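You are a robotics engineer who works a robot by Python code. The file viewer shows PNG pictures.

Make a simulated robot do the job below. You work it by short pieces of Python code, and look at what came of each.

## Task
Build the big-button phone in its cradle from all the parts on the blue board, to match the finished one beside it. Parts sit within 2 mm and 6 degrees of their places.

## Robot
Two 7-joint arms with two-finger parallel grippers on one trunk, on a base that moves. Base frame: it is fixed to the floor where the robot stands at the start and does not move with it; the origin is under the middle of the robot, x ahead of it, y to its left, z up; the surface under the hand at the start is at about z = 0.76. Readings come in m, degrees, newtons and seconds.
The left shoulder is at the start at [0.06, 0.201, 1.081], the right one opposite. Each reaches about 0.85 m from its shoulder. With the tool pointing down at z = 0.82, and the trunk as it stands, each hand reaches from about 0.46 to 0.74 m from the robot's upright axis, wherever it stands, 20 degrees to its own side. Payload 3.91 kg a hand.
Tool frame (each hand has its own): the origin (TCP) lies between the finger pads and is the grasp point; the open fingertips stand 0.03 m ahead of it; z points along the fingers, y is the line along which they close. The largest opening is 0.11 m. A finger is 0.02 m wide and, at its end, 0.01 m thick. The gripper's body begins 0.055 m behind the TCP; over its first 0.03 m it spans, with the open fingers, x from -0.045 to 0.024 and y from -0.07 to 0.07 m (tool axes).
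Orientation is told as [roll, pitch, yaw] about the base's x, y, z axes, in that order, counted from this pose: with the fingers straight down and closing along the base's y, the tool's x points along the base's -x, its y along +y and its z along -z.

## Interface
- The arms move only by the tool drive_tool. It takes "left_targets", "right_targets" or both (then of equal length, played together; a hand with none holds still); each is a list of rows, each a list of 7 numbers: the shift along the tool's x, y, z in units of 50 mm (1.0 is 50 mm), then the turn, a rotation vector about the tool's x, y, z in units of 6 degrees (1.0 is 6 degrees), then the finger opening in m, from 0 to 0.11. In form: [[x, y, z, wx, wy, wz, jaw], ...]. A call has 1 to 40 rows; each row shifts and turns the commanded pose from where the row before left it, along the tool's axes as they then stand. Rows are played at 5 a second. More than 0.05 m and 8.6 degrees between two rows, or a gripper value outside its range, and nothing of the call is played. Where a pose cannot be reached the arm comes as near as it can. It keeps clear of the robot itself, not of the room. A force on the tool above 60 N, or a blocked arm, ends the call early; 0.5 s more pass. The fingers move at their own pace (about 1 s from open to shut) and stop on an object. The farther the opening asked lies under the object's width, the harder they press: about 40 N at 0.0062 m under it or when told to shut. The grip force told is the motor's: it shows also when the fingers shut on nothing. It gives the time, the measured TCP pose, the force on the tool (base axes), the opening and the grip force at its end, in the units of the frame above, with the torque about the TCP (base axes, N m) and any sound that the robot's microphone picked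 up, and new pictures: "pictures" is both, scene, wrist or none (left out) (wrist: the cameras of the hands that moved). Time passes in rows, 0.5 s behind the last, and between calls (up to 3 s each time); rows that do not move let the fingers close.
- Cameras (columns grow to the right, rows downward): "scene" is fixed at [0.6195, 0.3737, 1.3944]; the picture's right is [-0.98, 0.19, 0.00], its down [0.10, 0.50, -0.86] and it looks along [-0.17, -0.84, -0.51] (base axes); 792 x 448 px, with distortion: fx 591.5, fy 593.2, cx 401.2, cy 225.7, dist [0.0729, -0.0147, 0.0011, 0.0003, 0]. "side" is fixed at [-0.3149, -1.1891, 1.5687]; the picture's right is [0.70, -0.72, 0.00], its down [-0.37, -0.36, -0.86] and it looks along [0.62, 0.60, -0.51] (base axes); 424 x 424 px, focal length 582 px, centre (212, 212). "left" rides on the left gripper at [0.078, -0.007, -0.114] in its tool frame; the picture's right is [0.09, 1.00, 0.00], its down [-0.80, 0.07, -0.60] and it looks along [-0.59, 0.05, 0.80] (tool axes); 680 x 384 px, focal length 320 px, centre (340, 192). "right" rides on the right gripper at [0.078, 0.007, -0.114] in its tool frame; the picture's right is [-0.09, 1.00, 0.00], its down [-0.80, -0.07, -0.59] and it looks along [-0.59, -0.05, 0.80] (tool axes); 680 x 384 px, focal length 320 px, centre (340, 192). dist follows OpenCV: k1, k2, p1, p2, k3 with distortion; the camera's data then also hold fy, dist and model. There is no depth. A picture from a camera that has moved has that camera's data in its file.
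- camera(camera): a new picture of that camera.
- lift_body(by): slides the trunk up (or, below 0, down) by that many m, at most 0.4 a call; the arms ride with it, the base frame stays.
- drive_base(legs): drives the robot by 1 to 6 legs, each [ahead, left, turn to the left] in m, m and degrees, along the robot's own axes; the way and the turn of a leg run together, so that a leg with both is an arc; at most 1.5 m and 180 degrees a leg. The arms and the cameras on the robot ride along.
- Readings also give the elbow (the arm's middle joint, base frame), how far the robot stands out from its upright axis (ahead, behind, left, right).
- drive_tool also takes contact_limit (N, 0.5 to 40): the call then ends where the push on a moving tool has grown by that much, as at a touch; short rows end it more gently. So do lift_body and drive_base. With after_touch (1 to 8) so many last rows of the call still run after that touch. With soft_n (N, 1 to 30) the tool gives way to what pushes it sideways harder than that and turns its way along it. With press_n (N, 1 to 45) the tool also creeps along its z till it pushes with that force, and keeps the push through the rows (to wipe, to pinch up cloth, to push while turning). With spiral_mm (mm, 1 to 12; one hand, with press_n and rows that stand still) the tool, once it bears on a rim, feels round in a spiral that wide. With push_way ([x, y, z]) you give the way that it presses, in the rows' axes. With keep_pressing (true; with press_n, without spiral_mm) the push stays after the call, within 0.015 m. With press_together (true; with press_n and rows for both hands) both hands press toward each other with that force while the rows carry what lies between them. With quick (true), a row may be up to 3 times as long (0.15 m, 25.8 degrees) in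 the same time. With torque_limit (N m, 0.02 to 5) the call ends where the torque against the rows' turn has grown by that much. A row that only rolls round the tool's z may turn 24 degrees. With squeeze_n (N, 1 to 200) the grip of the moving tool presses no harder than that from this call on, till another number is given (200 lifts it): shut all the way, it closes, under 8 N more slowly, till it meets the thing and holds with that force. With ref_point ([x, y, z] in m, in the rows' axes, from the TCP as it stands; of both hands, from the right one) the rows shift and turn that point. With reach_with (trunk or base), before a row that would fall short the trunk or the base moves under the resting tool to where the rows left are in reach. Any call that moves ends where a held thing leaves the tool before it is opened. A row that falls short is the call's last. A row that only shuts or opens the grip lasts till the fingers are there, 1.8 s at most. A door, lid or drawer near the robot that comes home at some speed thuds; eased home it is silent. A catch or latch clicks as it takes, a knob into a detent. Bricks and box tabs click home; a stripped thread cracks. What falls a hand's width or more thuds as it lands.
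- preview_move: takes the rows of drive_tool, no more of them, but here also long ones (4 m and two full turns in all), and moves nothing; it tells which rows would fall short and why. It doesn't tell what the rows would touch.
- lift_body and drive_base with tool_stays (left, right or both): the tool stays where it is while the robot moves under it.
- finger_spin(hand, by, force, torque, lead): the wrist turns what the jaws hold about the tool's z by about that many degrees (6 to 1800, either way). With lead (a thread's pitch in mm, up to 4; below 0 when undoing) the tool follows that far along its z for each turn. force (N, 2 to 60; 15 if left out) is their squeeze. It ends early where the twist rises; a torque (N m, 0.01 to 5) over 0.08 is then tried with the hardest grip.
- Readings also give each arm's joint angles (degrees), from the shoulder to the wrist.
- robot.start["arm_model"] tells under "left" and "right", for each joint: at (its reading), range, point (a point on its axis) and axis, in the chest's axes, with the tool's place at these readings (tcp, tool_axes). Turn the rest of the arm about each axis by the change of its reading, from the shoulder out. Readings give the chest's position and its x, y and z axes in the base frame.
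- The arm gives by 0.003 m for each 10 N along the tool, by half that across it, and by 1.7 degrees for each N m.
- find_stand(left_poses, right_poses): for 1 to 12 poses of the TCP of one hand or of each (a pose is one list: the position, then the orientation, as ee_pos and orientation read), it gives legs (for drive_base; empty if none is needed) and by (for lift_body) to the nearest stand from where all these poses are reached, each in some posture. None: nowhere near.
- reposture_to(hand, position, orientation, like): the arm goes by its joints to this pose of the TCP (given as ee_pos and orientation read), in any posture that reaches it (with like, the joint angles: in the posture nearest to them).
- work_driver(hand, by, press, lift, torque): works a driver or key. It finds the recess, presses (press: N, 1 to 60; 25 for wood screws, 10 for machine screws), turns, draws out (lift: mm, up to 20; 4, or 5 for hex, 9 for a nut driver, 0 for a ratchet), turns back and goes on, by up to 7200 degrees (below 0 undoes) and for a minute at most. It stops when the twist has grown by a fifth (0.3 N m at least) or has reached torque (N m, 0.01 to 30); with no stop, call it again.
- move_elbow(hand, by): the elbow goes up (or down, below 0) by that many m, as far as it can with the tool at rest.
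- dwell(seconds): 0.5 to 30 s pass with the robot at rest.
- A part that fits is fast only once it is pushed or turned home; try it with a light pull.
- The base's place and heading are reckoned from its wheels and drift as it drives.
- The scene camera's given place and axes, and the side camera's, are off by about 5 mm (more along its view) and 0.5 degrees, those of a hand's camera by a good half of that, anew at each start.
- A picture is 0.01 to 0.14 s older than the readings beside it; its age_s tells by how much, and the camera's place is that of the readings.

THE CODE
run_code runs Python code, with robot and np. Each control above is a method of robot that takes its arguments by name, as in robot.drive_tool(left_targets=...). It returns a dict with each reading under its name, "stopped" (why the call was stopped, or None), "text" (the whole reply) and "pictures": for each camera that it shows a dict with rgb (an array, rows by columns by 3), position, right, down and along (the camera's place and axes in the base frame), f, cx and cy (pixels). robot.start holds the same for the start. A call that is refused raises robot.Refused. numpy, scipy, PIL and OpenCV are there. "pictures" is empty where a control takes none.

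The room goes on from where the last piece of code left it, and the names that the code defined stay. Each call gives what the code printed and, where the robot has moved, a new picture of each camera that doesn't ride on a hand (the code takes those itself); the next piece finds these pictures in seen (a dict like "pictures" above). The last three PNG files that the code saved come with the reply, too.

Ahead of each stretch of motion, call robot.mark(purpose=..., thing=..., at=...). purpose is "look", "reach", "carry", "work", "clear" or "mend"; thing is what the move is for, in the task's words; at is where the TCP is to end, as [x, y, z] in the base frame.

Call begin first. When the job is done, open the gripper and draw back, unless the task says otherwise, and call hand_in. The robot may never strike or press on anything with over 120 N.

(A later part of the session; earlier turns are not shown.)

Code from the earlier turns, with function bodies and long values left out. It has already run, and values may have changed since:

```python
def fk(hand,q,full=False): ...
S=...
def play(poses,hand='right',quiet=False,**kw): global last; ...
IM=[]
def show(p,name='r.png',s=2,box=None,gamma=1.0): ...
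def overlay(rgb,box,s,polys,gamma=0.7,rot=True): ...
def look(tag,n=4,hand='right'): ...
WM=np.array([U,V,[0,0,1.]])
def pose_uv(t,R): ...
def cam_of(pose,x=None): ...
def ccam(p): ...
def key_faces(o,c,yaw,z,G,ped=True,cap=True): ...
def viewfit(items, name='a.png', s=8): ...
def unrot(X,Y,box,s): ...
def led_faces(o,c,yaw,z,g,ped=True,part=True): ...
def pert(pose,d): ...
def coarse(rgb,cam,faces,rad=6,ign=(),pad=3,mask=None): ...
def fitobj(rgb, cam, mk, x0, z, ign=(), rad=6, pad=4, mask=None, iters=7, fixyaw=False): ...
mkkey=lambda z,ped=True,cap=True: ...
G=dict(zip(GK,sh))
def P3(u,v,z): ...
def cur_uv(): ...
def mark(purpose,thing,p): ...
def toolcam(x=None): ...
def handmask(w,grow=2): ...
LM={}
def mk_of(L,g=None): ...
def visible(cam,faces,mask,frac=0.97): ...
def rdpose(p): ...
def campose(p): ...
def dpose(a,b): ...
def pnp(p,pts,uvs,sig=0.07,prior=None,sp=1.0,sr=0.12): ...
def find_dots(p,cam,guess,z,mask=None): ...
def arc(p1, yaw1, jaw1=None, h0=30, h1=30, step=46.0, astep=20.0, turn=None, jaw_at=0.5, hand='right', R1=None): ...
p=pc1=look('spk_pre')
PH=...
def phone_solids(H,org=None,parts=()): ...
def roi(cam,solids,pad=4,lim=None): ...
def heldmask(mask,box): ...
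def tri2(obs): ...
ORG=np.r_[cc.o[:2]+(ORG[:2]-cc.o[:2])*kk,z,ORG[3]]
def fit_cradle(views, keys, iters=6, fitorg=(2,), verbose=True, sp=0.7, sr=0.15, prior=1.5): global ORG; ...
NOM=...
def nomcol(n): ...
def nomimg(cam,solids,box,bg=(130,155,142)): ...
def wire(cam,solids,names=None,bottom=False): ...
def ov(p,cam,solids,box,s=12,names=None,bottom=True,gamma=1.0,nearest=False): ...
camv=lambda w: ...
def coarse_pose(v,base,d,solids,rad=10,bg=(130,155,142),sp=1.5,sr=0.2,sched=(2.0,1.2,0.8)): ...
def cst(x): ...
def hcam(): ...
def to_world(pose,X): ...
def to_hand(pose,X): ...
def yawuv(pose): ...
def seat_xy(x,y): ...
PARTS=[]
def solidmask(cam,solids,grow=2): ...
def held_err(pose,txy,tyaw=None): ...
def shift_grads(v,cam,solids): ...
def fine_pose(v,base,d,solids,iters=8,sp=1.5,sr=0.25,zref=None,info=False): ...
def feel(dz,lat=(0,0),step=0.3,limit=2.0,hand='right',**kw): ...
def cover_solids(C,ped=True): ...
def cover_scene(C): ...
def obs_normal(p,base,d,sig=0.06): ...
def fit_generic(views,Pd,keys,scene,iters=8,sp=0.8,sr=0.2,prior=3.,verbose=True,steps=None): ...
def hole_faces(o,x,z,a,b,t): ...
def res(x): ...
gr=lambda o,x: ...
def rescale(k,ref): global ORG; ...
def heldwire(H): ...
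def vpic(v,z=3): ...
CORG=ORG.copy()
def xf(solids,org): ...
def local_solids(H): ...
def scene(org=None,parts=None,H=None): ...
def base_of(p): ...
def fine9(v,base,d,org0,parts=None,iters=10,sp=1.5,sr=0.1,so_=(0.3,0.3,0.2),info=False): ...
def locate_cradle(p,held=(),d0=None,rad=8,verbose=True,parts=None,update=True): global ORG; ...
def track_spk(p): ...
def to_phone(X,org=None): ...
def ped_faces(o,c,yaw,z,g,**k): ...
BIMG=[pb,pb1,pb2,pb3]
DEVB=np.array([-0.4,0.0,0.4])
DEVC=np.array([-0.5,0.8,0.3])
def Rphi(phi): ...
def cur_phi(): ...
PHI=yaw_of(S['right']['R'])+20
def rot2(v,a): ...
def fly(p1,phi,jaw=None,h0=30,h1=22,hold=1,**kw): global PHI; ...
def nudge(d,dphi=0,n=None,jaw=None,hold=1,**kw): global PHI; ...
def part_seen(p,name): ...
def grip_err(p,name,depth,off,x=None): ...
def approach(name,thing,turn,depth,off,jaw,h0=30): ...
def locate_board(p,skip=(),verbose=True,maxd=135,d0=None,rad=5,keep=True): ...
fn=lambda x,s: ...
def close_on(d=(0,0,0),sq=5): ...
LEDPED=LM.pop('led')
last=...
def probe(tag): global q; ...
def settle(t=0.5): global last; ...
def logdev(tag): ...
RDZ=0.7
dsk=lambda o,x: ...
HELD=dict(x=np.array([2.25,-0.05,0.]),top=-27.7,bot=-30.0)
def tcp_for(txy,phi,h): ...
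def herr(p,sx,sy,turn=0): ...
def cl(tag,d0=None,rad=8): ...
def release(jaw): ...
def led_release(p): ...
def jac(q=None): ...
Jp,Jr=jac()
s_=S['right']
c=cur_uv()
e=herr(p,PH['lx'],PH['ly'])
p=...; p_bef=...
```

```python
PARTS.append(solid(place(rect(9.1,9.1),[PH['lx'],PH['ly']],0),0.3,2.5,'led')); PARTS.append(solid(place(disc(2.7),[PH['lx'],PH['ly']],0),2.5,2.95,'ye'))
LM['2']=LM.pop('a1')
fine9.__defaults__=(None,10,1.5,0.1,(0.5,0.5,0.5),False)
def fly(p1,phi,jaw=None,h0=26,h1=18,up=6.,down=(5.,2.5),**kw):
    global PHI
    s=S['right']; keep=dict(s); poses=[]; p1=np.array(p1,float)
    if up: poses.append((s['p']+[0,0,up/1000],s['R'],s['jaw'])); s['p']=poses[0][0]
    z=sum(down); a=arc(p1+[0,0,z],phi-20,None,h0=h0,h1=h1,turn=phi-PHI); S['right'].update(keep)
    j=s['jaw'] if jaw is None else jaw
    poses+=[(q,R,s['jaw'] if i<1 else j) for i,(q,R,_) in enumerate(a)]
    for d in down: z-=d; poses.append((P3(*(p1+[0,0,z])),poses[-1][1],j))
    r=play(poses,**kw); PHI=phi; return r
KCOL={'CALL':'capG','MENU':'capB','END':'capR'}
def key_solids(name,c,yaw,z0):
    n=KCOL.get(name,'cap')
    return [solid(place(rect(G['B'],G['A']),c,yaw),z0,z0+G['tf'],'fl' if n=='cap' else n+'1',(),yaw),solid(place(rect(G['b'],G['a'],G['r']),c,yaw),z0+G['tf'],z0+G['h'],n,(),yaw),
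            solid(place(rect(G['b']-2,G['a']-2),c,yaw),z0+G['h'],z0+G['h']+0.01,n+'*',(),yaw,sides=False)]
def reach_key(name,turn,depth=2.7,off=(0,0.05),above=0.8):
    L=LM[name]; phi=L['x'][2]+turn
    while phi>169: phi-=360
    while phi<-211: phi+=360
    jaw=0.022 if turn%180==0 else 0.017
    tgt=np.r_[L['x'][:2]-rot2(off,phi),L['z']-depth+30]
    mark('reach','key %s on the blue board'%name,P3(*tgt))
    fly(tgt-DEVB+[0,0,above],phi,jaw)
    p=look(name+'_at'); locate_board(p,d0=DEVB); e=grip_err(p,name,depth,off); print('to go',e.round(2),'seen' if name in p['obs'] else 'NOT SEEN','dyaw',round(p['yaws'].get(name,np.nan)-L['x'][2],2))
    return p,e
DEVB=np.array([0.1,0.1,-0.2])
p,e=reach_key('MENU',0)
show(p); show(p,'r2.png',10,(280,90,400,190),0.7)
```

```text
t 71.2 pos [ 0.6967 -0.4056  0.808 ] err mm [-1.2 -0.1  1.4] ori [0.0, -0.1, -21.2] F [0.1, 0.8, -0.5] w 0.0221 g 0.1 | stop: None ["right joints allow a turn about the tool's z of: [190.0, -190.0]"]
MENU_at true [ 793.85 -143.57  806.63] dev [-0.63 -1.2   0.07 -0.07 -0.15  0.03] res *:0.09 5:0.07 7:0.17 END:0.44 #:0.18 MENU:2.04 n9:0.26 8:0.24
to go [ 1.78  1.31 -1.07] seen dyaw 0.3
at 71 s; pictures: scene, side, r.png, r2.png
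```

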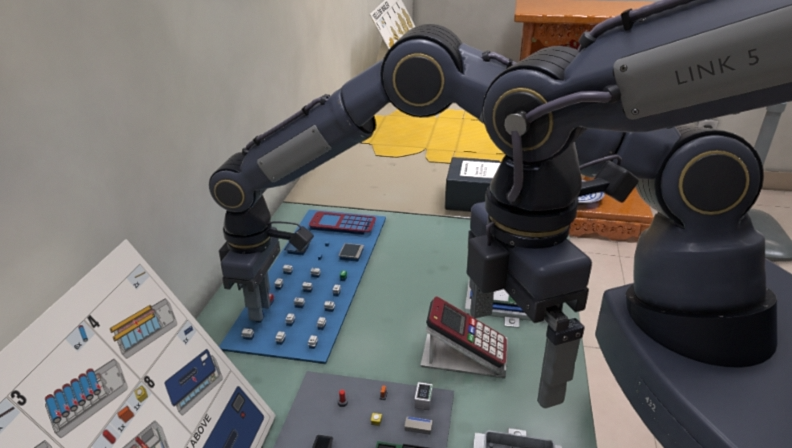

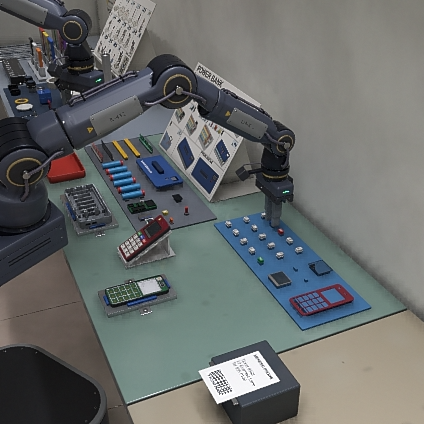

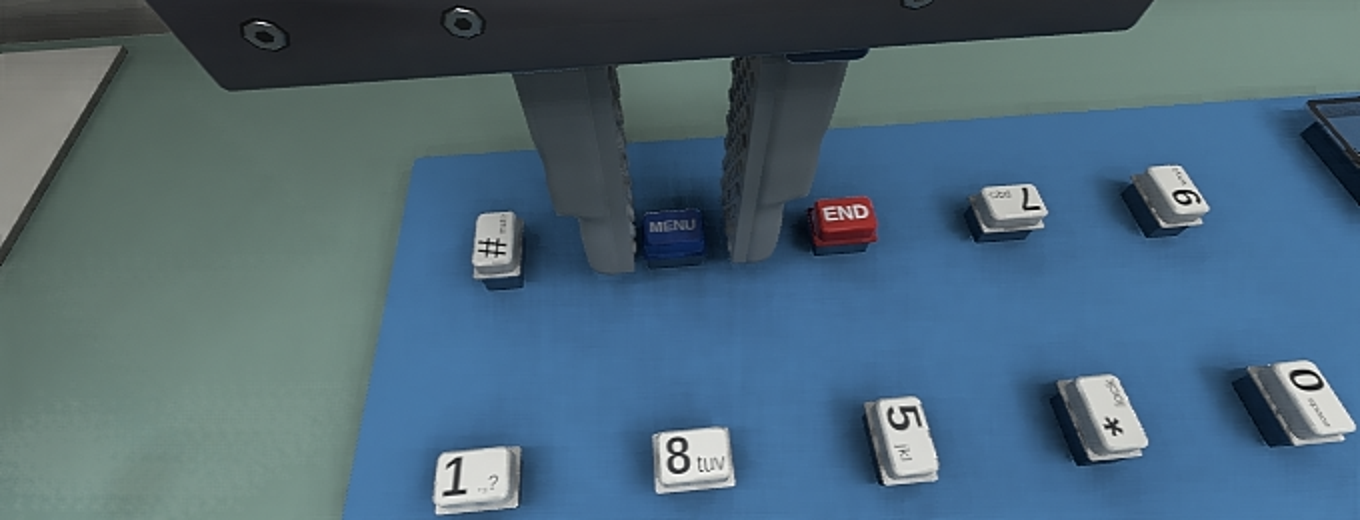

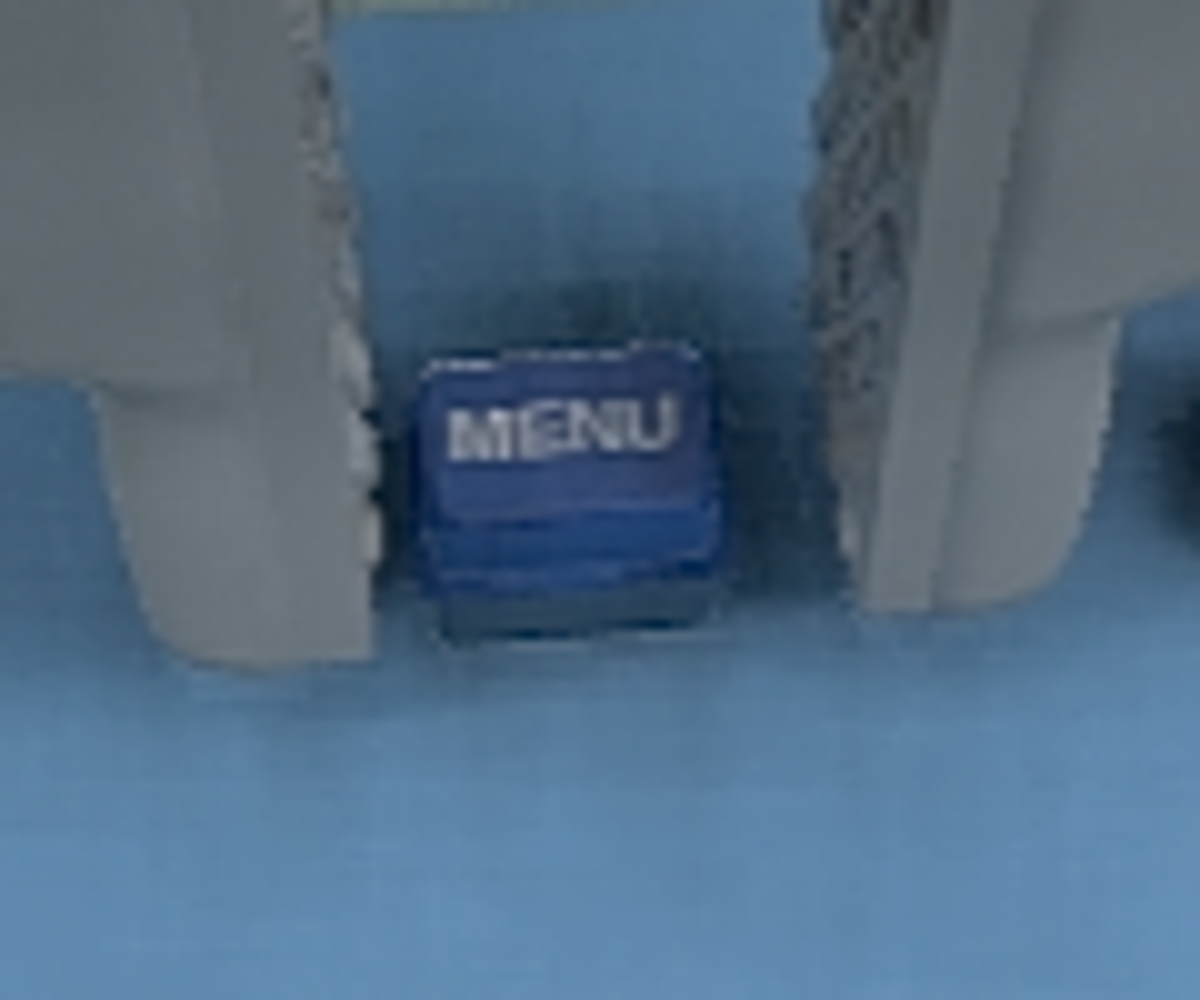

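```python
LM['1']=LM.pop('m0')
cam=cam_of(p['pose']); L=LM['MENU']
ks=key_solids('MENU',L['x'][:2],L['x'][2],L['z']-G['h'])[:2]
A=overlay(p['rgb'],(320,118,366,162),18,wire(cam,ks,None,True),0.6)
x,it=fitobj(p['rgb'],cam,mkkey(L['z']),L['x'],L['z'],('ct*',),rad=0,mask=handmask(p['w'])); print(x,L['x'])
viewfit([p['items']['MENU'],it,p['items']['END'],p['items']['8']],'b.png',9); A.save('a.png')
```

```text
[ 794.77530063 -142.09196883   -0.46095121] [ 794.58343002 -142.22237978   -1.3       ]
at 71 s; pictures: b.png, a.png
```

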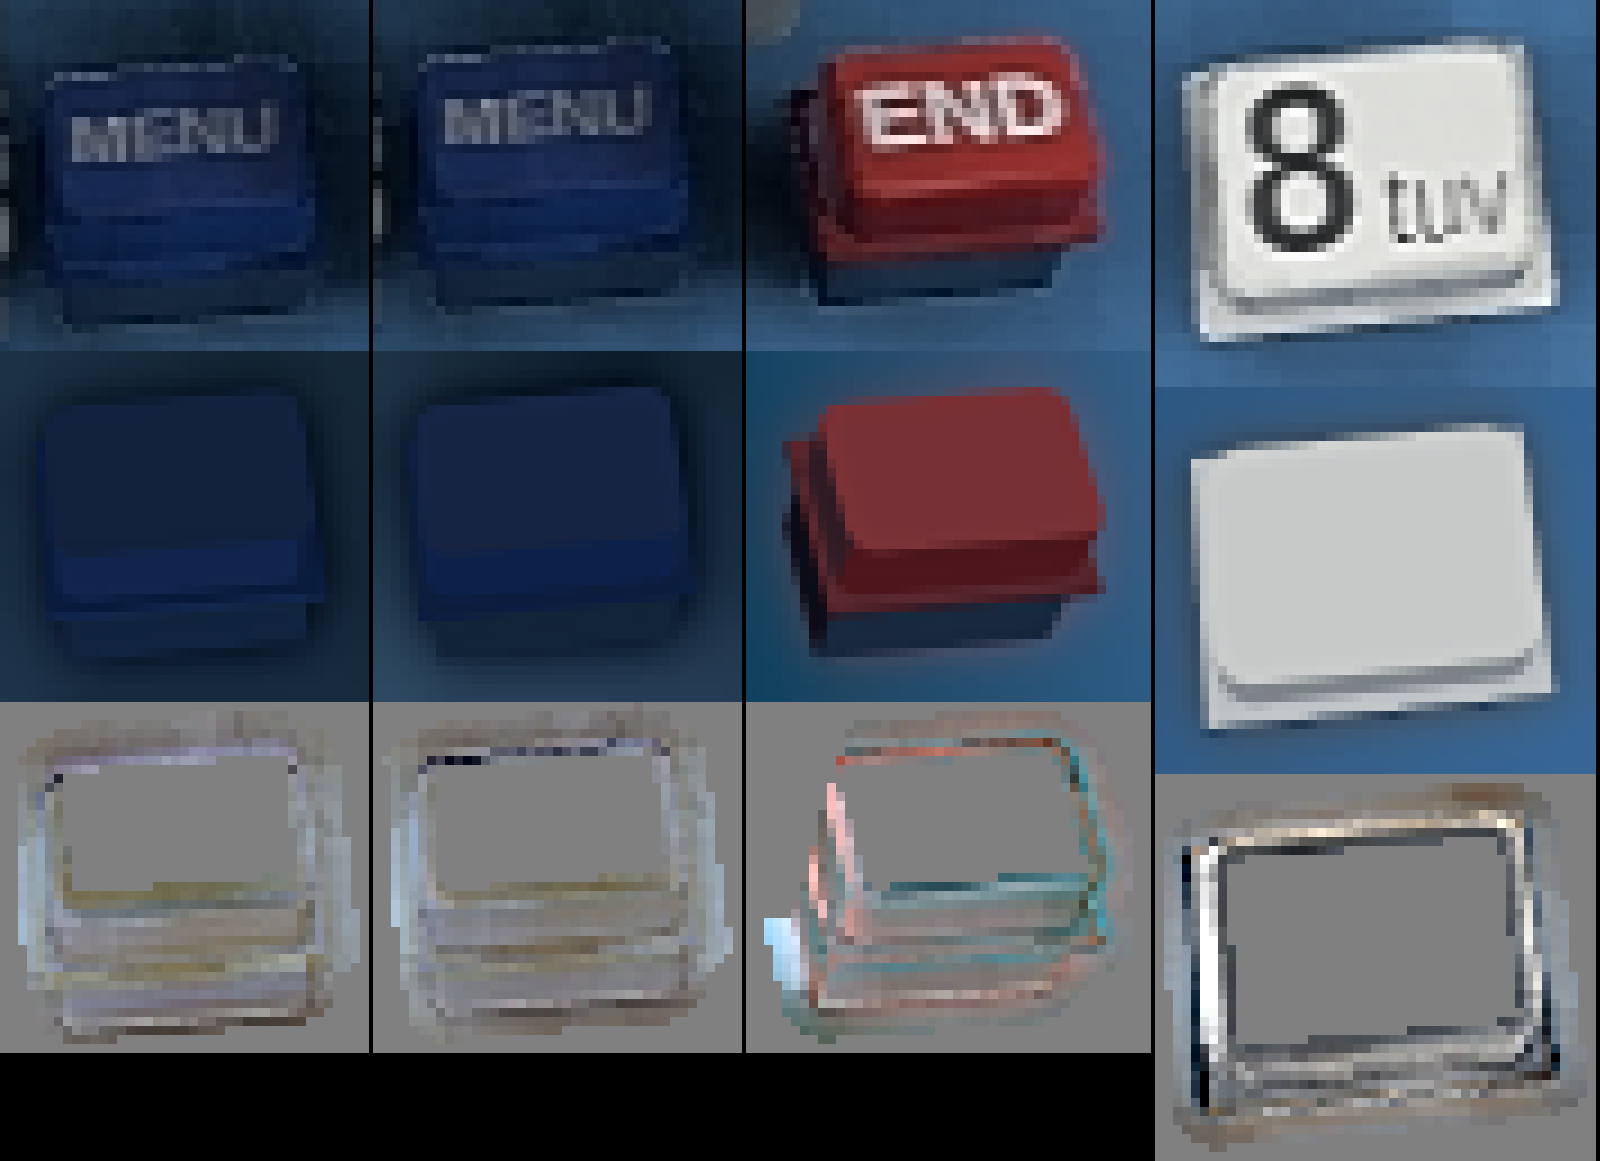

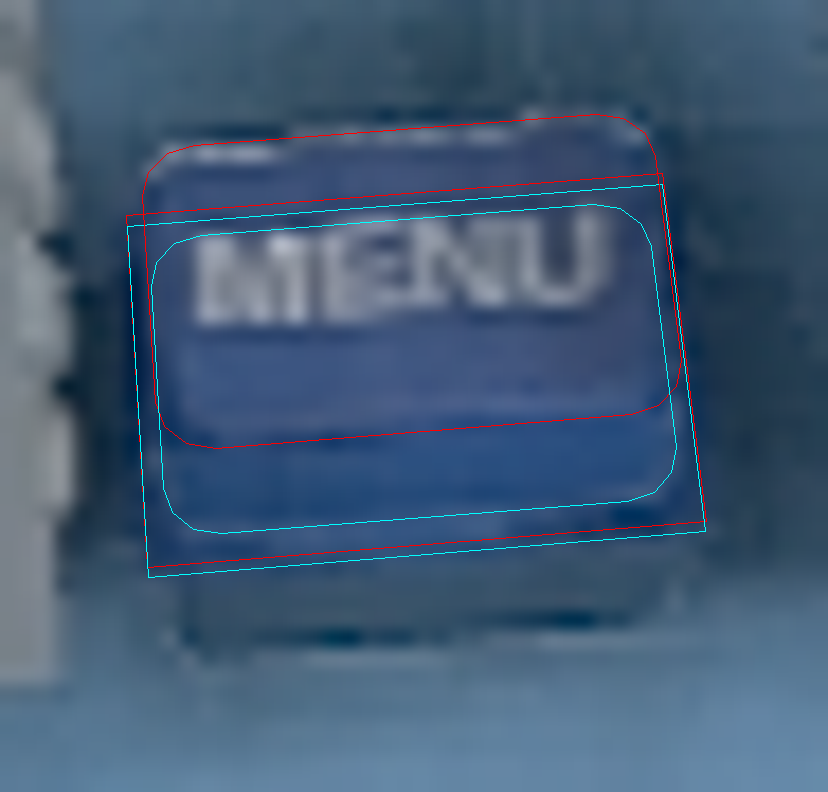

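```python
def locate_board(p,skip=(),verbose=True,maxd=135,d0=None,rad=5,keep=True):
    base=base_of(p); cam=cam_of(pert(base,np.r_[np.zeros(3) if d0 is None else d0[:3],0,0,0])); mask=handmask(p['w']); p['obs']={}; p['yaws']={}; p['items']={}
    def one(k,cam,rad):
        L=LM[k]; mk,ign=mk_of(L)
        x,it=fitobj(p['rgb'],cam,mk,L['x'],L['z'],ign,rad=rad,mask=mask,iters=5,fixyaw=L['kind'] in('ped','hole'),pad=2 if L['kind']=='hole' else 4)
        p['obs'][k]=cam.proj([x[0],x[1],L['z']]); p['yaws'][k]=x[2]; p['items'][k]=it
    def solve():
        ks=list(p['obs']); pts=np.array([[*LM[k]['x'][:2],LM[k]['z']] for k in ks])
        sig=np.array([0.5 if LM[k]['n']==0 else 0.2 if LM[k]['kind']in('ped','hole') or k in KCOL else 0.1 for k in ks])[:,None]
        p['pose'],e=pnp(p,pts,np.array([p['obs'][k] for k in ks]),sig=sig,prior=base,sp=2.0,sr=0.1); p['d']=dpose(p['pose'],base); return dict(zip(ks,np.hypot(*e.T)))
    for k,L in LM.items():
        if k in skip or np.linalg.norm(L['x'][:2]-base[0][:2])>maxd: continue
        if visible(cam,mk_of(L)[0](cam.o,L['x']),mask): one(k,cam,rad)
    e=solve(); bad=[k for k in e if e[k]>(0.6 if LM[k]['n'] else 2.5)]
    if bad:
        for k in bad: one(k,cam_of(p['pose']),0)
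        e=solve(); bad=[k for k in e if e[k]>(0.7 if LM[k]['n'] else 2.5)]
        for k in bad: p['obs'].pop(k)
        if bad: e=solve()
    cam=cam_of(p['pose'])
    if sum(LM[k]['n']>0 for k in e)>=2:
        for k in e:
            if LM[k]['n']==0: LM[k]['x'][:2]=cam.back(p['obs'][k],LM[k]['z'])[:2]; LM[k]['n']=1
    if keep and not any(p is q for q in BIMG): BIMG.append(p)
    if verbose: print(p['tag'],'true',p['pose'][0].round(2),'dev',p['d'].round(2),'n',len(e),'rms %.2f'%np.sqrt(np.mean(np.square(list(e.values())))),'dropped' if bad else '',bad or '')
    return p['pose']
GONE={}
def board_ba(verbose=False):
    # map positions and picture poses, the mount fixed
    AL={**GONE,**LM}; ims=[q for q in BIMG if len(q['obs'])>=3]; ks=[k for k in AL if any(k in q['obs'] for q in ims)]
    for it in range(6):
        for k in ks:
            num=np.zeros(2); den=0
            for q in ims:
                if k in q['obs']:
                    cam=cam_of(q['pose']); X=cam.back(q['obs'][k],AL[k]['z']); w=1/np.sum((X-cam.o)**2)**2*(0.3 if np.linalg.norm(X[:2]-q['pose'][0][:2])<12 else 1); num+=w*X[:2]; den+=w
            AL[k]['x'][:2]=num/den; AL[k]['n']=1
        for q in ims:
            kk=[k for k in q['obs'] if k in AL]; sig=np.array([0.2 if AL[k]['kind']in('ped','hole') or k in KCOL else 0.1 for k in kk])[:,None]
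            q['pose'],e=pnp(q,np.array([[*AL[k]['x'][:2],AL[k]['z']] for k in kk]),np.array([q['obs'][k] for k in kk]),sig=sig,prior=base_of(q),sp=2.0,sr=0.1); q['d']=dpose(q['pose'],base_of(q))
    for k in ks:
        ys=[q['yaws'][k] for q in ims if k in q['obs']]
        if AL[k]['kind']=='key' and len(ys)>=2: AL[k]['x'][2]=np.median(ys)
GONE['led']=LEDPED
G['A']=15.8
locate_board(p,d0=p['d']); board_ba()
def grip_key(name,turn,p,depth=2.7,off=(0,0.05),sq=12):
    global HELD
    L=LM[name]; e=grip_err(p,name,depth,off,L['x']); eh=rot2(e[:2],-PHI)
    if abs(eh[0])<1.2 and abs(eh[1])<0.8 and abs(e[2])<0.35: e=np.zeros(3)
    r=close_on(e,sq=sq)
    q=look(name+'_held'); locate_board(q,skip=(name,),d0=p['d'],rad=2)
    h0=to_hand(q['pose'],[*L['x'][:2],L['z']]); ky=-turn
    x,it=fitobj(q['rgb'],hcam(),lambda o,x:key_faces(o,x,x[2],h0[2],G,ped=False),[h0[0],0.05,ky],h0[2],('ct*',),rad=0,pad=3,mask=handmask(q['w'],0),fixyaw=True)
    print('in hand: map',h0.round(2),'fit',x.round(2),'depth',round(30+h0[2],2),'yaw before',round((L['x'][2]-yawuv(q['pose'])-ky+180)%360-180,2))
    HELD=dict(name=name,x=np.array([(h0[0]+x[0])/2 if abs(h0[0]-x[0])<0.5 else h0[0],0.05,ky]),top=h0[2],bot=h0[2]-G['h'],turn=turn,img=q)
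    HELD['solids']=key_solids(name,HELD['x'][:2],ky,HELD['bot'])[:2]
    GONE[name]=LM.pop(name); LM['p'+name]=dict(kind='ped',x=np.r_[L['x'][:2],np.round((L['x'][2]+1.3)/90)*90-1.3],z=L['z']-G['h'],n=0)
    return q
q=grip_key('MENU',0,p)
overlay(q['rgb'],(320,118,366,162),18,heldwire(HELD),0.6).save('a.png')
```

```text
MENU_at true [ 793.87 -143.59  806.66] dev [-0.61 -1.22  0.1  -0.03 -0.1   0.03] n 7 rms 0.24  
t 73.1 pos [ 0.6975 -0.403   0.8057] err mm [-1.6  1.3  0.3] ori [0.1, 0.1, -21.2] F [-0.3, -0.3, 0.8] w 0.0139 g 10.8 | stop: None ["right joints allow a turn about the tool's z of: [190.0, -190.0]"]
MENU_held true [ 794.75 -141.35  805.02] dev [-0.49 -0.56 -0.39 -0.07 -0.    0.01] n 7 rms 0.22  
in hand: map [  0.01  -0.61 -26.77] fit [-0.    0.14  0.  ] depth 3.23 yaw before 0.07
at 73 s; pictures: scene, side, a.png
```

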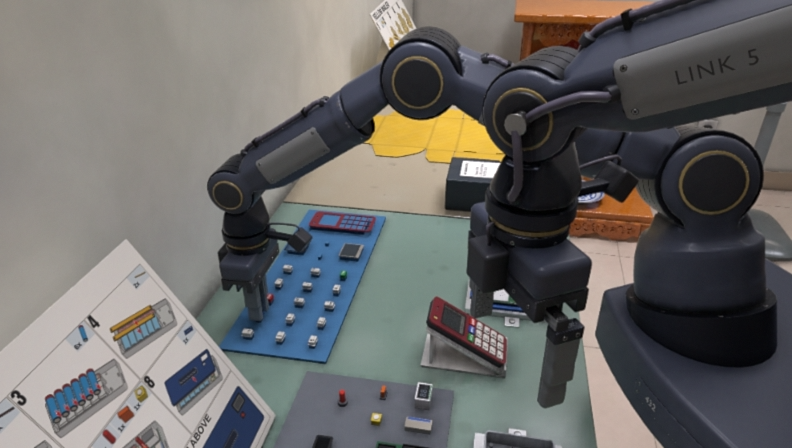

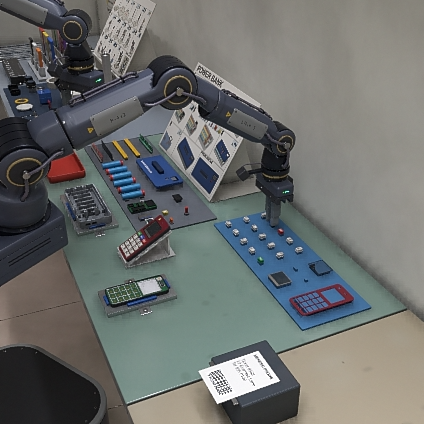

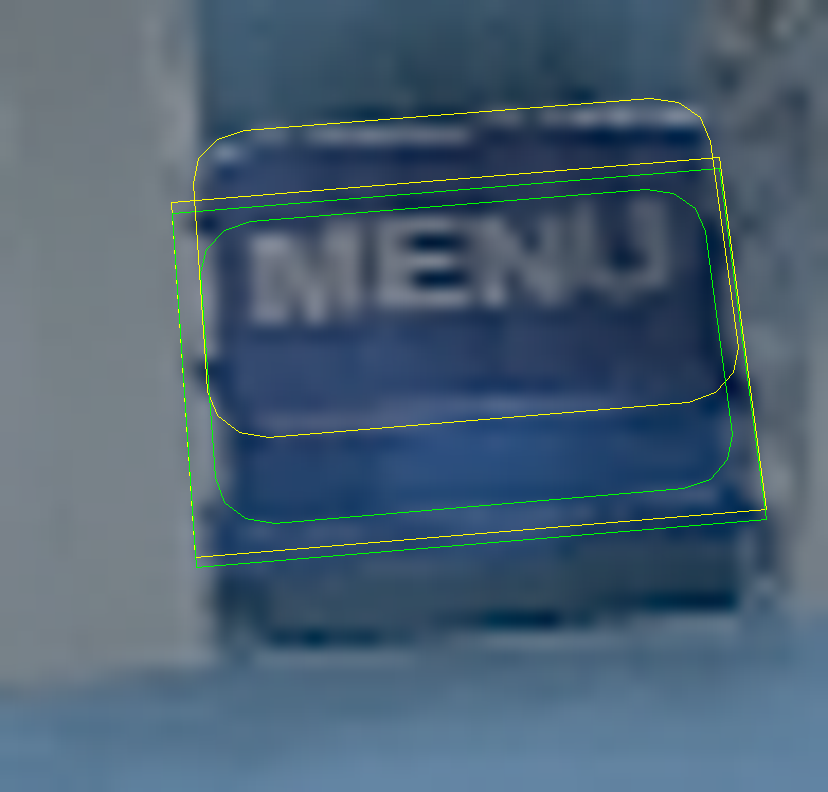

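```python
import inspect
print(PH); print(G); print(ORG,CORG,DEVB,DEVC,RDZ,PHI,cur_uv())
for k,L in LM.items(): print(k,L['kind'],np.round(L['x'],2),round(L['z'],2),L['n'])
print({k:v for k,v in HELD.items() if k not in('img','solids')})
```

```text
{'pu': np.float64(12.499999999999998), 'pv': np.float64(17.48770606185449), 'tw': np.float64(0.632343682044308), 'hw': np.float64(1.3355818039348133), 'rd': np.float64(2.5912638265633428), 'cx': np.float64(28.220320602600076), 'L': np.float64(129.7412588473587), 'Wd': np.float64(59.57449266957847), 'rs': np.float64(8.023275731990239), 'ts': np.float64(1.5169209210818022), 'zr': np.float64(2.5889278736762558), 'dx': np.float64(56.212996632456736), 'dy': np.float64(0.0), 'dL': np.float64(40.217833634526315), 'dW': np.float64(46.34963593689697), 'sw': np.float64(0.8768301059731046), 'hs': np.float64(1.7949629399384854), 'zf': np.float64(0.33859173356892536), 'kx': np.float64(84.2496774285551), 'ky': -4.05, 'kL': np.float64(8.561747926117768), 'kW': np.float64(16.336855793302462), 'lx': np.float64(84.26162921695317), 'ly': np.float64(16.028383427423027), 'lL': np.float64(11.271303536617113), 'zp': np.float64(-7.033114606206211), 'pL': np.float64(152.40867009458216), 'pW': np.float64(83.43015152188384), 'zt': np.float64(-15.459321542581076), 'zbar': np.float64(-2.815853689865173), 'bw': np.float64(5.855794579222066), 'bL': np.float64(64.4261170595691), 'bW': np.float64(29.409097588383826), 'bg': np.float64(0.5373112663813374), 'ty': np.float64(53.898513949292216), 'zbo': np.float64(-12.624397269520493), 'rb': np.float64(4.715222441721115), 'tL': np.float64(22.73706160160842), 'tW': np.float64(21.426398770810504)}
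{'a': np.float64(14.4198249300545), 'b': np.float64(9.494433314832865), 'r': np.float64(1.5274095462701294), 'A': 15.8, 'B': np.float64(11.16122279480854), 'tf': np.float64(0.6071310651583357), 'h': np.float64(5.729460173364338), 'pa': np.float64(13.769035768869717), 'pb': np.float64(8.833048760121564), 'hp': np.float64(7.696156270641921)}
[ 360.38823534 -254.30993304  777.68437253   -2.12211586] [ 360.62818561 -254.70177164  777.68437253   -1.18      ] [ 0.1  0.1 -0.2] [-0.5  0.8  0.3] 0.7 -1.3 [ 795.24426207 -140.79627159  805.4178583 ]
0 key [ 739.27 -272.14  -91.19] 778.26 1
* key [ 741.25 -228.25   88.66] 778.26 1
5 key [ 741.62 -184.51  -91.57] 778.26 1
7 key [ 792.18 -229.71  178.52] 778.26 1
END key [ 793.39 -186.05   -2.08] 778.26 1
# key [796.43 -97.97  88.68] 778.26 1
n9 key [ 791.14 -273.57   88.9 ] 778.26 1
8 key [ 742.72 -140.8    -1.48] 778.26 1
a0 key [691.93 -95.39  -1.3 ] 778.26 1
a2 key [ 689.61 -183.13   88.7 ] 778.26 1
4 key [ 688.49 -226.96   -1.3 ] 778.26 1
CALL key [ 687.44 -270.82  178.7 ] 778.26 1
h00 hole [ 730.17 -433.92   -1.57] 776.8 1
h02 hole [ 729.24 -468.85   -1.57] 776.8 1
h30 hole [ 692.78 -432.94   -1.57] 776.8 1
h32 hole [ 691.85 -467.9    -1.57] 776.8 1
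h11 hole [ 717.25 -451.07   -1.57] 776.8 1
2 key [ 690.72 -139.19   -1.3 ] 778.26 1
1 key [743.67 -96.91  -1.3 ] 778.26 1
pMENU ped [ 794.68 -142.05   -1.3 ] 772.53 0
{'name': 'MENU', 'x': array([0.00285757, 0.05      , 0.        ]), 'top': np.float64(-26.76514522912091), 'bot': np.float64(-32.49460540248525), 'turn': 0}
at 73 s; pictures: none, as the robot has not moved
```

```python
q=HELD['img']; show(q,'r.png',s=2,box=(0,0,680,384))
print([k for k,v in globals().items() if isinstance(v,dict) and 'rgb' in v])
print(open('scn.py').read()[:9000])
```

```text
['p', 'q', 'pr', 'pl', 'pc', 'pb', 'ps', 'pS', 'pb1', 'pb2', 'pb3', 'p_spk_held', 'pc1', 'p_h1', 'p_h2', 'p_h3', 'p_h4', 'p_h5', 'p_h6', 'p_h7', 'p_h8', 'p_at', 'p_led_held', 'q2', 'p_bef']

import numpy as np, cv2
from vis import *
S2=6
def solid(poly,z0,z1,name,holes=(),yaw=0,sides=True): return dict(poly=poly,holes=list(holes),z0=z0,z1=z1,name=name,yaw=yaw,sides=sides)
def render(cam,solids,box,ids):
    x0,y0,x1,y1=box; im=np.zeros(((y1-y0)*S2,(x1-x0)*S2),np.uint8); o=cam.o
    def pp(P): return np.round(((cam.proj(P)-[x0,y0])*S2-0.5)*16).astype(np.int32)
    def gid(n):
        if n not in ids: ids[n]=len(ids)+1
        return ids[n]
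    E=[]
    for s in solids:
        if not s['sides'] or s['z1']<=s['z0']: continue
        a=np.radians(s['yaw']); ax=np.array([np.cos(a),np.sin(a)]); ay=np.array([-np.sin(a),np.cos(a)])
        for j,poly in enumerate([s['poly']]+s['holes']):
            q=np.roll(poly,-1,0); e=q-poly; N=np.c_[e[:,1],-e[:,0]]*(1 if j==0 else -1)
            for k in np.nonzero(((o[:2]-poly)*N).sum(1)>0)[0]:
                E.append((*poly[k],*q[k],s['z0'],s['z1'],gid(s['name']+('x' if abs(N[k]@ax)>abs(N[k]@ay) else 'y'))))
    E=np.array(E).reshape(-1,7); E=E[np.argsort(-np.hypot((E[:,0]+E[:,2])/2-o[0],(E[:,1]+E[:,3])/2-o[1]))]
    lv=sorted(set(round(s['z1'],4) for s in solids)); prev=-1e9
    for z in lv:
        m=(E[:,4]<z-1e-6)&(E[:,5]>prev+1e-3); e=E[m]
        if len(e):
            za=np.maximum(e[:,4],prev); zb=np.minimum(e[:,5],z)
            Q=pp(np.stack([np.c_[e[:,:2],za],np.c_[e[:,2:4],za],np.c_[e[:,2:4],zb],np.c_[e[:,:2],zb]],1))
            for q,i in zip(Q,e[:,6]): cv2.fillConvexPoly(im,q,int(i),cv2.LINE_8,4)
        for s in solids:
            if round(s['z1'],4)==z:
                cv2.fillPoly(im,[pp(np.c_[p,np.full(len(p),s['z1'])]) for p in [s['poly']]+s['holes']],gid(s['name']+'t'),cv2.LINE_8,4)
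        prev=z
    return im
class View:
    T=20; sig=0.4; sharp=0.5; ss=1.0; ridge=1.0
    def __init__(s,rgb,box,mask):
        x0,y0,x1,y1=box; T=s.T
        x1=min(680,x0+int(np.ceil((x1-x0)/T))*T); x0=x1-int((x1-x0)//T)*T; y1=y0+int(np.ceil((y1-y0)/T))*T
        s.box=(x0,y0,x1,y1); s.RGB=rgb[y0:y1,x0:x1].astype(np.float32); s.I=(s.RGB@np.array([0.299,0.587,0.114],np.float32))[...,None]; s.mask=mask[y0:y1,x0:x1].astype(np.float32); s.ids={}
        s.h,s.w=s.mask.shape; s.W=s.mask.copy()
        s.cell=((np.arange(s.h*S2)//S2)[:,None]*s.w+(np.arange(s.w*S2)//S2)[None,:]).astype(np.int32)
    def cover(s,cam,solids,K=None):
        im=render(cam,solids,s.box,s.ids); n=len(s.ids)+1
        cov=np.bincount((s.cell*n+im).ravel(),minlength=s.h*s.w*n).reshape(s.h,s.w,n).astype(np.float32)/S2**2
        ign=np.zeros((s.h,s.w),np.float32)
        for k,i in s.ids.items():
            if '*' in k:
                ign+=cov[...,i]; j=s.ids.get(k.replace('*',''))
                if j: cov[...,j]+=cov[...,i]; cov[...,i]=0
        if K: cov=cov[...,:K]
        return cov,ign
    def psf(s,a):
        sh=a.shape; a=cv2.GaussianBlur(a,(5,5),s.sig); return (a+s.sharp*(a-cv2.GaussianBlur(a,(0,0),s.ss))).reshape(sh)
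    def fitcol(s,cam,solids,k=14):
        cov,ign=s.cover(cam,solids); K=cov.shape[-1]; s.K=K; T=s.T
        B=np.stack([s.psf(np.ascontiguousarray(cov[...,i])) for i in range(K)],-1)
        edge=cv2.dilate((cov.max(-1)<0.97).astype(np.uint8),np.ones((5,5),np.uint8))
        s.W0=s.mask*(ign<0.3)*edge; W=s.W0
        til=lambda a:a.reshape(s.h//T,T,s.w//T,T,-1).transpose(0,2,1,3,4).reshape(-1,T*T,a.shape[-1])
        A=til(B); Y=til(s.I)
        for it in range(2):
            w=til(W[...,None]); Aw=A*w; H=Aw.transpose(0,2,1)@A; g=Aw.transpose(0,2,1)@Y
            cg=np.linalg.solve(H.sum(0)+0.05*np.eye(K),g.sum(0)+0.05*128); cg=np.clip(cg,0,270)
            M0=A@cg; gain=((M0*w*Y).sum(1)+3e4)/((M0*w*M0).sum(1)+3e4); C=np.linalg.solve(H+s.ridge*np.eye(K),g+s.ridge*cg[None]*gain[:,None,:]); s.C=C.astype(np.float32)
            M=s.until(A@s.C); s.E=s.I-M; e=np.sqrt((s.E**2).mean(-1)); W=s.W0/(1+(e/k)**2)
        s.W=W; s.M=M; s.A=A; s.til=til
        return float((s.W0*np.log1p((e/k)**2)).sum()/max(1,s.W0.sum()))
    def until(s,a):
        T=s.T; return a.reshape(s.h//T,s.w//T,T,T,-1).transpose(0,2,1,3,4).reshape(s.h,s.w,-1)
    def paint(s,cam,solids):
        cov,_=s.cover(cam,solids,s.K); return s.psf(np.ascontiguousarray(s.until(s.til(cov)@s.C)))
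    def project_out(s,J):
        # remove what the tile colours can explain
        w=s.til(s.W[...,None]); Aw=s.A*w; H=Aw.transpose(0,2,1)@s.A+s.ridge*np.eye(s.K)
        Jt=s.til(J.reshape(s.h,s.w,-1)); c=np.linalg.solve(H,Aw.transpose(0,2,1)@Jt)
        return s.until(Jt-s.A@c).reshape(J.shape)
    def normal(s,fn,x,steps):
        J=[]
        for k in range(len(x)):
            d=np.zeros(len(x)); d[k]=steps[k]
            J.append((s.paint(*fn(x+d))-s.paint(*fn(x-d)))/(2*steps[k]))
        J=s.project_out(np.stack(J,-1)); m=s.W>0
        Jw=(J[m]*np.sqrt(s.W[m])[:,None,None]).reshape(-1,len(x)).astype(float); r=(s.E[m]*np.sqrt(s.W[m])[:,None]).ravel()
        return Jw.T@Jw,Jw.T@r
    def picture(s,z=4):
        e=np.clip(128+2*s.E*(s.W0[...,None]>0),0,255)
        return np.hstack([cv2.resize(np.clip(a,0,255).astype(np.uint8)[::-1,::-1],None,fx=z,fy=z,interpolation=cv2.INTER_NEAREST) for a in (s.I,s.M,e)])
at 73 s; pictures: r.png
```

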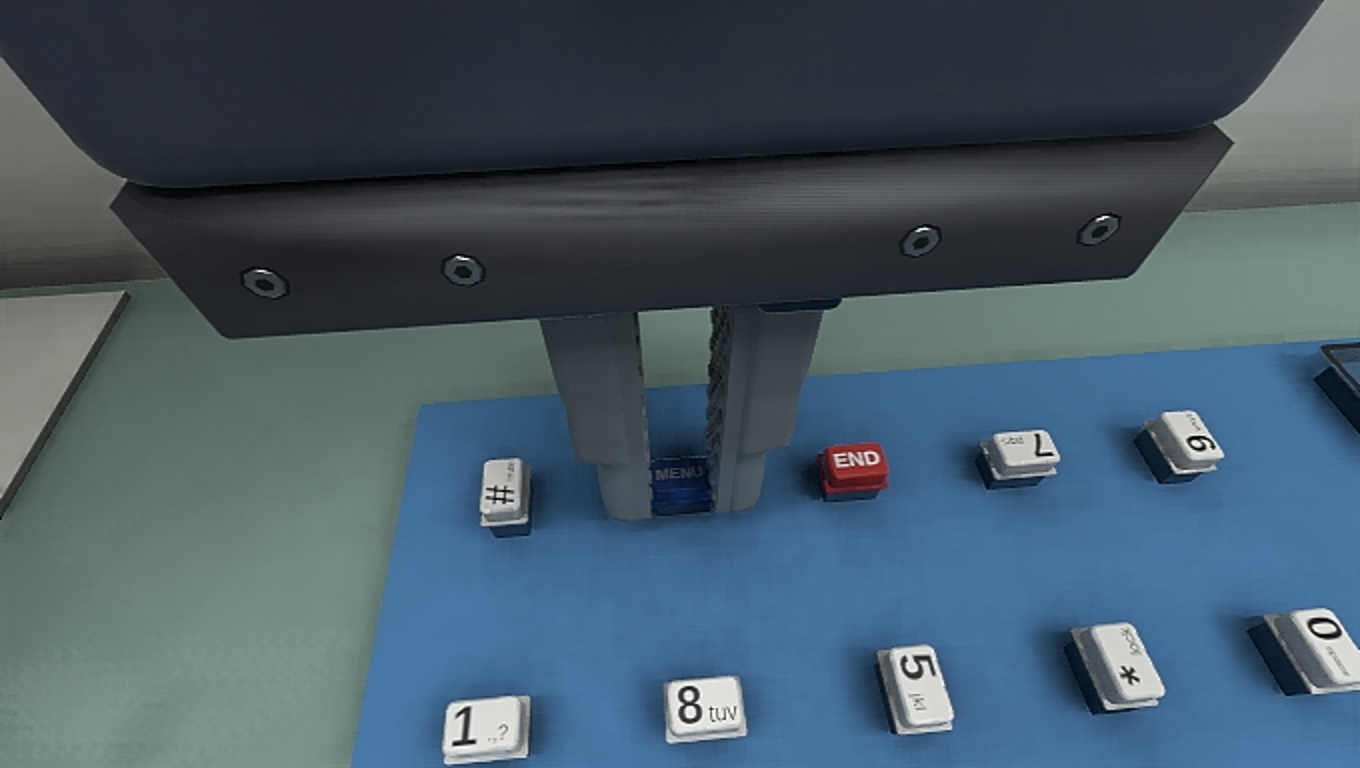

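```python
for k in ['p','q2','p_bef','p_h8','p_at','pc','pc1']:
    d=globals()[k]; print(k,d.get('tag'),None if 'pose' not in d else d['pose'][0].round(1))
show(p_bef,'r.png',s=2,box=(0,0,680,384))
show(pc1,'r2.png',s=2,box=(0,0,680,384))
print(PARTS[0].keys(),[s['name'] for s in PARTS],KCOL,NOM)
```

```text
p MENU_at [ 793.9 -143.6  806.7]
q2 dw [ 743.1 -373.9  804.1]
p_bef led_c9 [ 442.6 -240.2  809.9]
p_h8 spk_rel [ 440.  -259.2  809.9]
p_at mend6 None
pc cradle0 [ 375.  -261.7  865. ]
pc1 spk_pre [ 438.4 -258.6  823.9]
dict_keys(['poly', 'holes', 'z0', 'z1', 'name', 'yaw', 'sides']) ['spk', 'gr', 'led', 'ye'] {'CALL': 'capG', 'MENU': 'capB', 'END': 'capR'} {'pl': ((235, 235, 245), (120, 120, 125)), 'tab': ((245, 245, 250), (100, 100, 100)), 'bolt': ((200, 200, 200), (60, 60, 60)), 'bar': ((58, 85, 150), (25, 35, 65)), 'sh': ((65, 65, 70), (25, 25, 28)), 'pcb': ((55, 110, 70), (55, 110, 70)), 'dot': ((215, 175, 80), (215, 175, 80)), 'grid': ((215, 215, 215), (70, 80, 70)), 'floor': ((190, 190, 198), (190, 190, 198)), 'seat': ((220, 220, 225), (70, 70, 75)), 'cap': ((215, 215, 208), (110, 110, 108)), 'fl': ((180, 180, 175), (100, 100, 100)), 'capG': ((50, 150, 70), (25, 80, 35)), 'capB': ((40, 70, 180), (20, 35, 90)), 'capR': ((180, 40, 35), (90, 20, 18)), 'spk': ((40, 40, 45), (15, 15, 18)), 'gr': ((100, 100, 100), (100, 100, 100)), 'led': ((230, 230, 235), (120, 120, 120)), 'ye': ((210, 190, 60), (120, 110, 40)), 'dsp': ((220, 220, 215), (110, 110, 110)), 'scr': ((55, 65, 72), (55, 65, 72)), 'cov': ((135, 40, 52), (60, 15, 22)), 'ped': ((50, 95, 140), (20, 40, 65)), 'blk': ((75, 125, 175), (15, 25, 40))}
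at 73 s; pictures: r.png, r2.png
```

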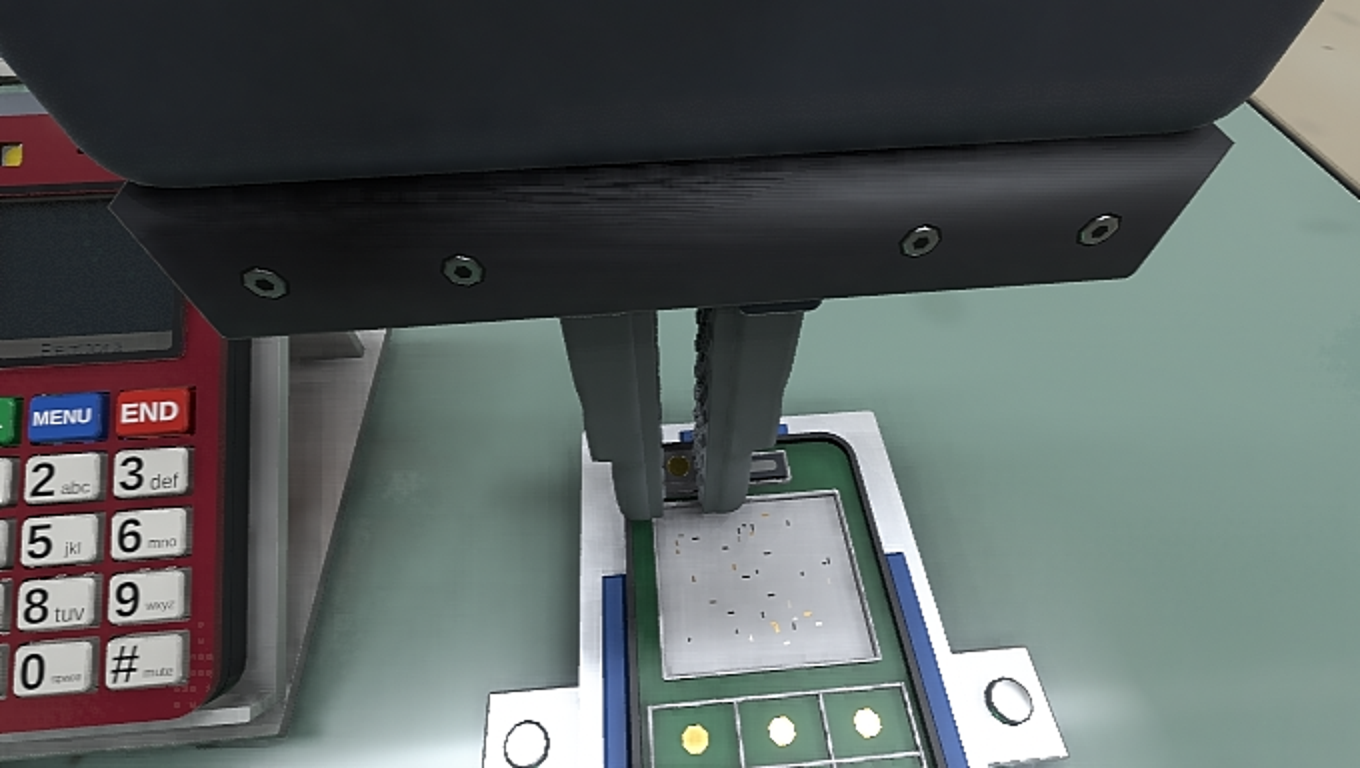

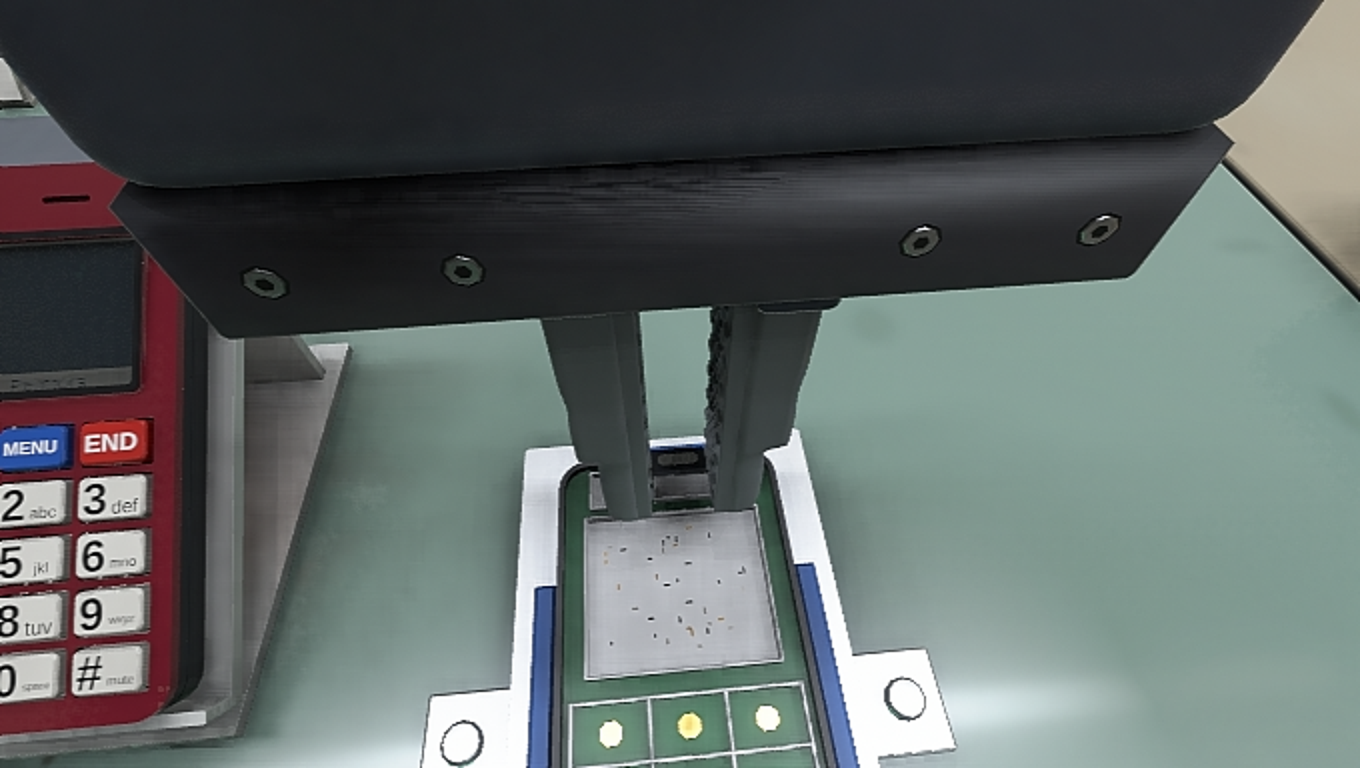

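```python
CELL={n:((2-i)*PH['pu'],(1-j)*PH['pv']) for i,row in enumerate([['CALL','MENU','END'],['1','2','3'],['4','5','6'],['7','8','9'],['*','0','#']]) for j,n in enumerate(row)}
DC={0:np.array([-0.3,0.85,0.0])}
DLOG=[]
def carry_key(label,h=2.8,bias=(0,0),**kw):
    turn=HELD['turn']; sx,sy=CELL[label]; phi=ORG[3]+turn; HELD['label']=label
    txy=seat_xy(sx+bias[0],sy+bias[1]); dc=DC.get(turn,DC[0])
    mark('carry','key %s to its cell in the phone'%label,P3(*tcp_for(txy,phi,0)))
    fly(tcp_for(txy,phi,h)-dc,phi,**kw)
    return see(label+'_pre',dc,rad=6,wait=False)
def see(tag,d0=None,rad=3,wait=False):
    if wait: settle()
    p=look(tag); locate_cradle(p,HELD['solids'],d0,rad=rad); DLOG.append((tag,PHI,cur_uv(),p['d'].copy()))
    if HELD.get('label') in CELL:
        p['err']=held_err(p['pose'],seat_xy(*CELL[HELD['label']]),ORG[3]); print('   to go (u,v), height, dyaw',p['err'].round(2))
    return p
def pic(p,name='r.png',box=(270,190,410,300),s=10,gamma=0.8,held=True):
    cam=cam_of(p['pose']); so=[x for x in scene(p['org'],p['parts']) if x['name'] in('grid','seat')]
    polys=wire(cam,so,None,False)+(heldwire(HELD) if held else [])
    overlay(p['rgb'],box,s,polys,gamma).save(name)
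import time; t0=time.time()
p=carry_key('MENU'); print(time.time()-t0)
show(p,'r.png',s=2,box=(0,0,680,300))
```

```text
t 76.7 pos [ 0.2749 -0.3719  0.8144] err mm [0.1 0.7 1.4] ori [0.1, 0.2, -22.2] F [0.0, -0.2, 0.6] w 0.0139 g 10.6 | stop: None ["right joints allow a turn about the tool's z of: [300.0, -220.0]"]
MENU_pre true [ 385.29 -255.35  811.95] dev [-0.38  0.79 -1.03  0.05 -0.24 -0.09] phone [-0.21  0.45 -0.89] ncc 0.89 cost 0.52
   to go (u,v), height, dyaw [0.15 0.22 1.77 0.2 ]
12.56182861328125
at 77 s; pictures: scene, side, r.png
```

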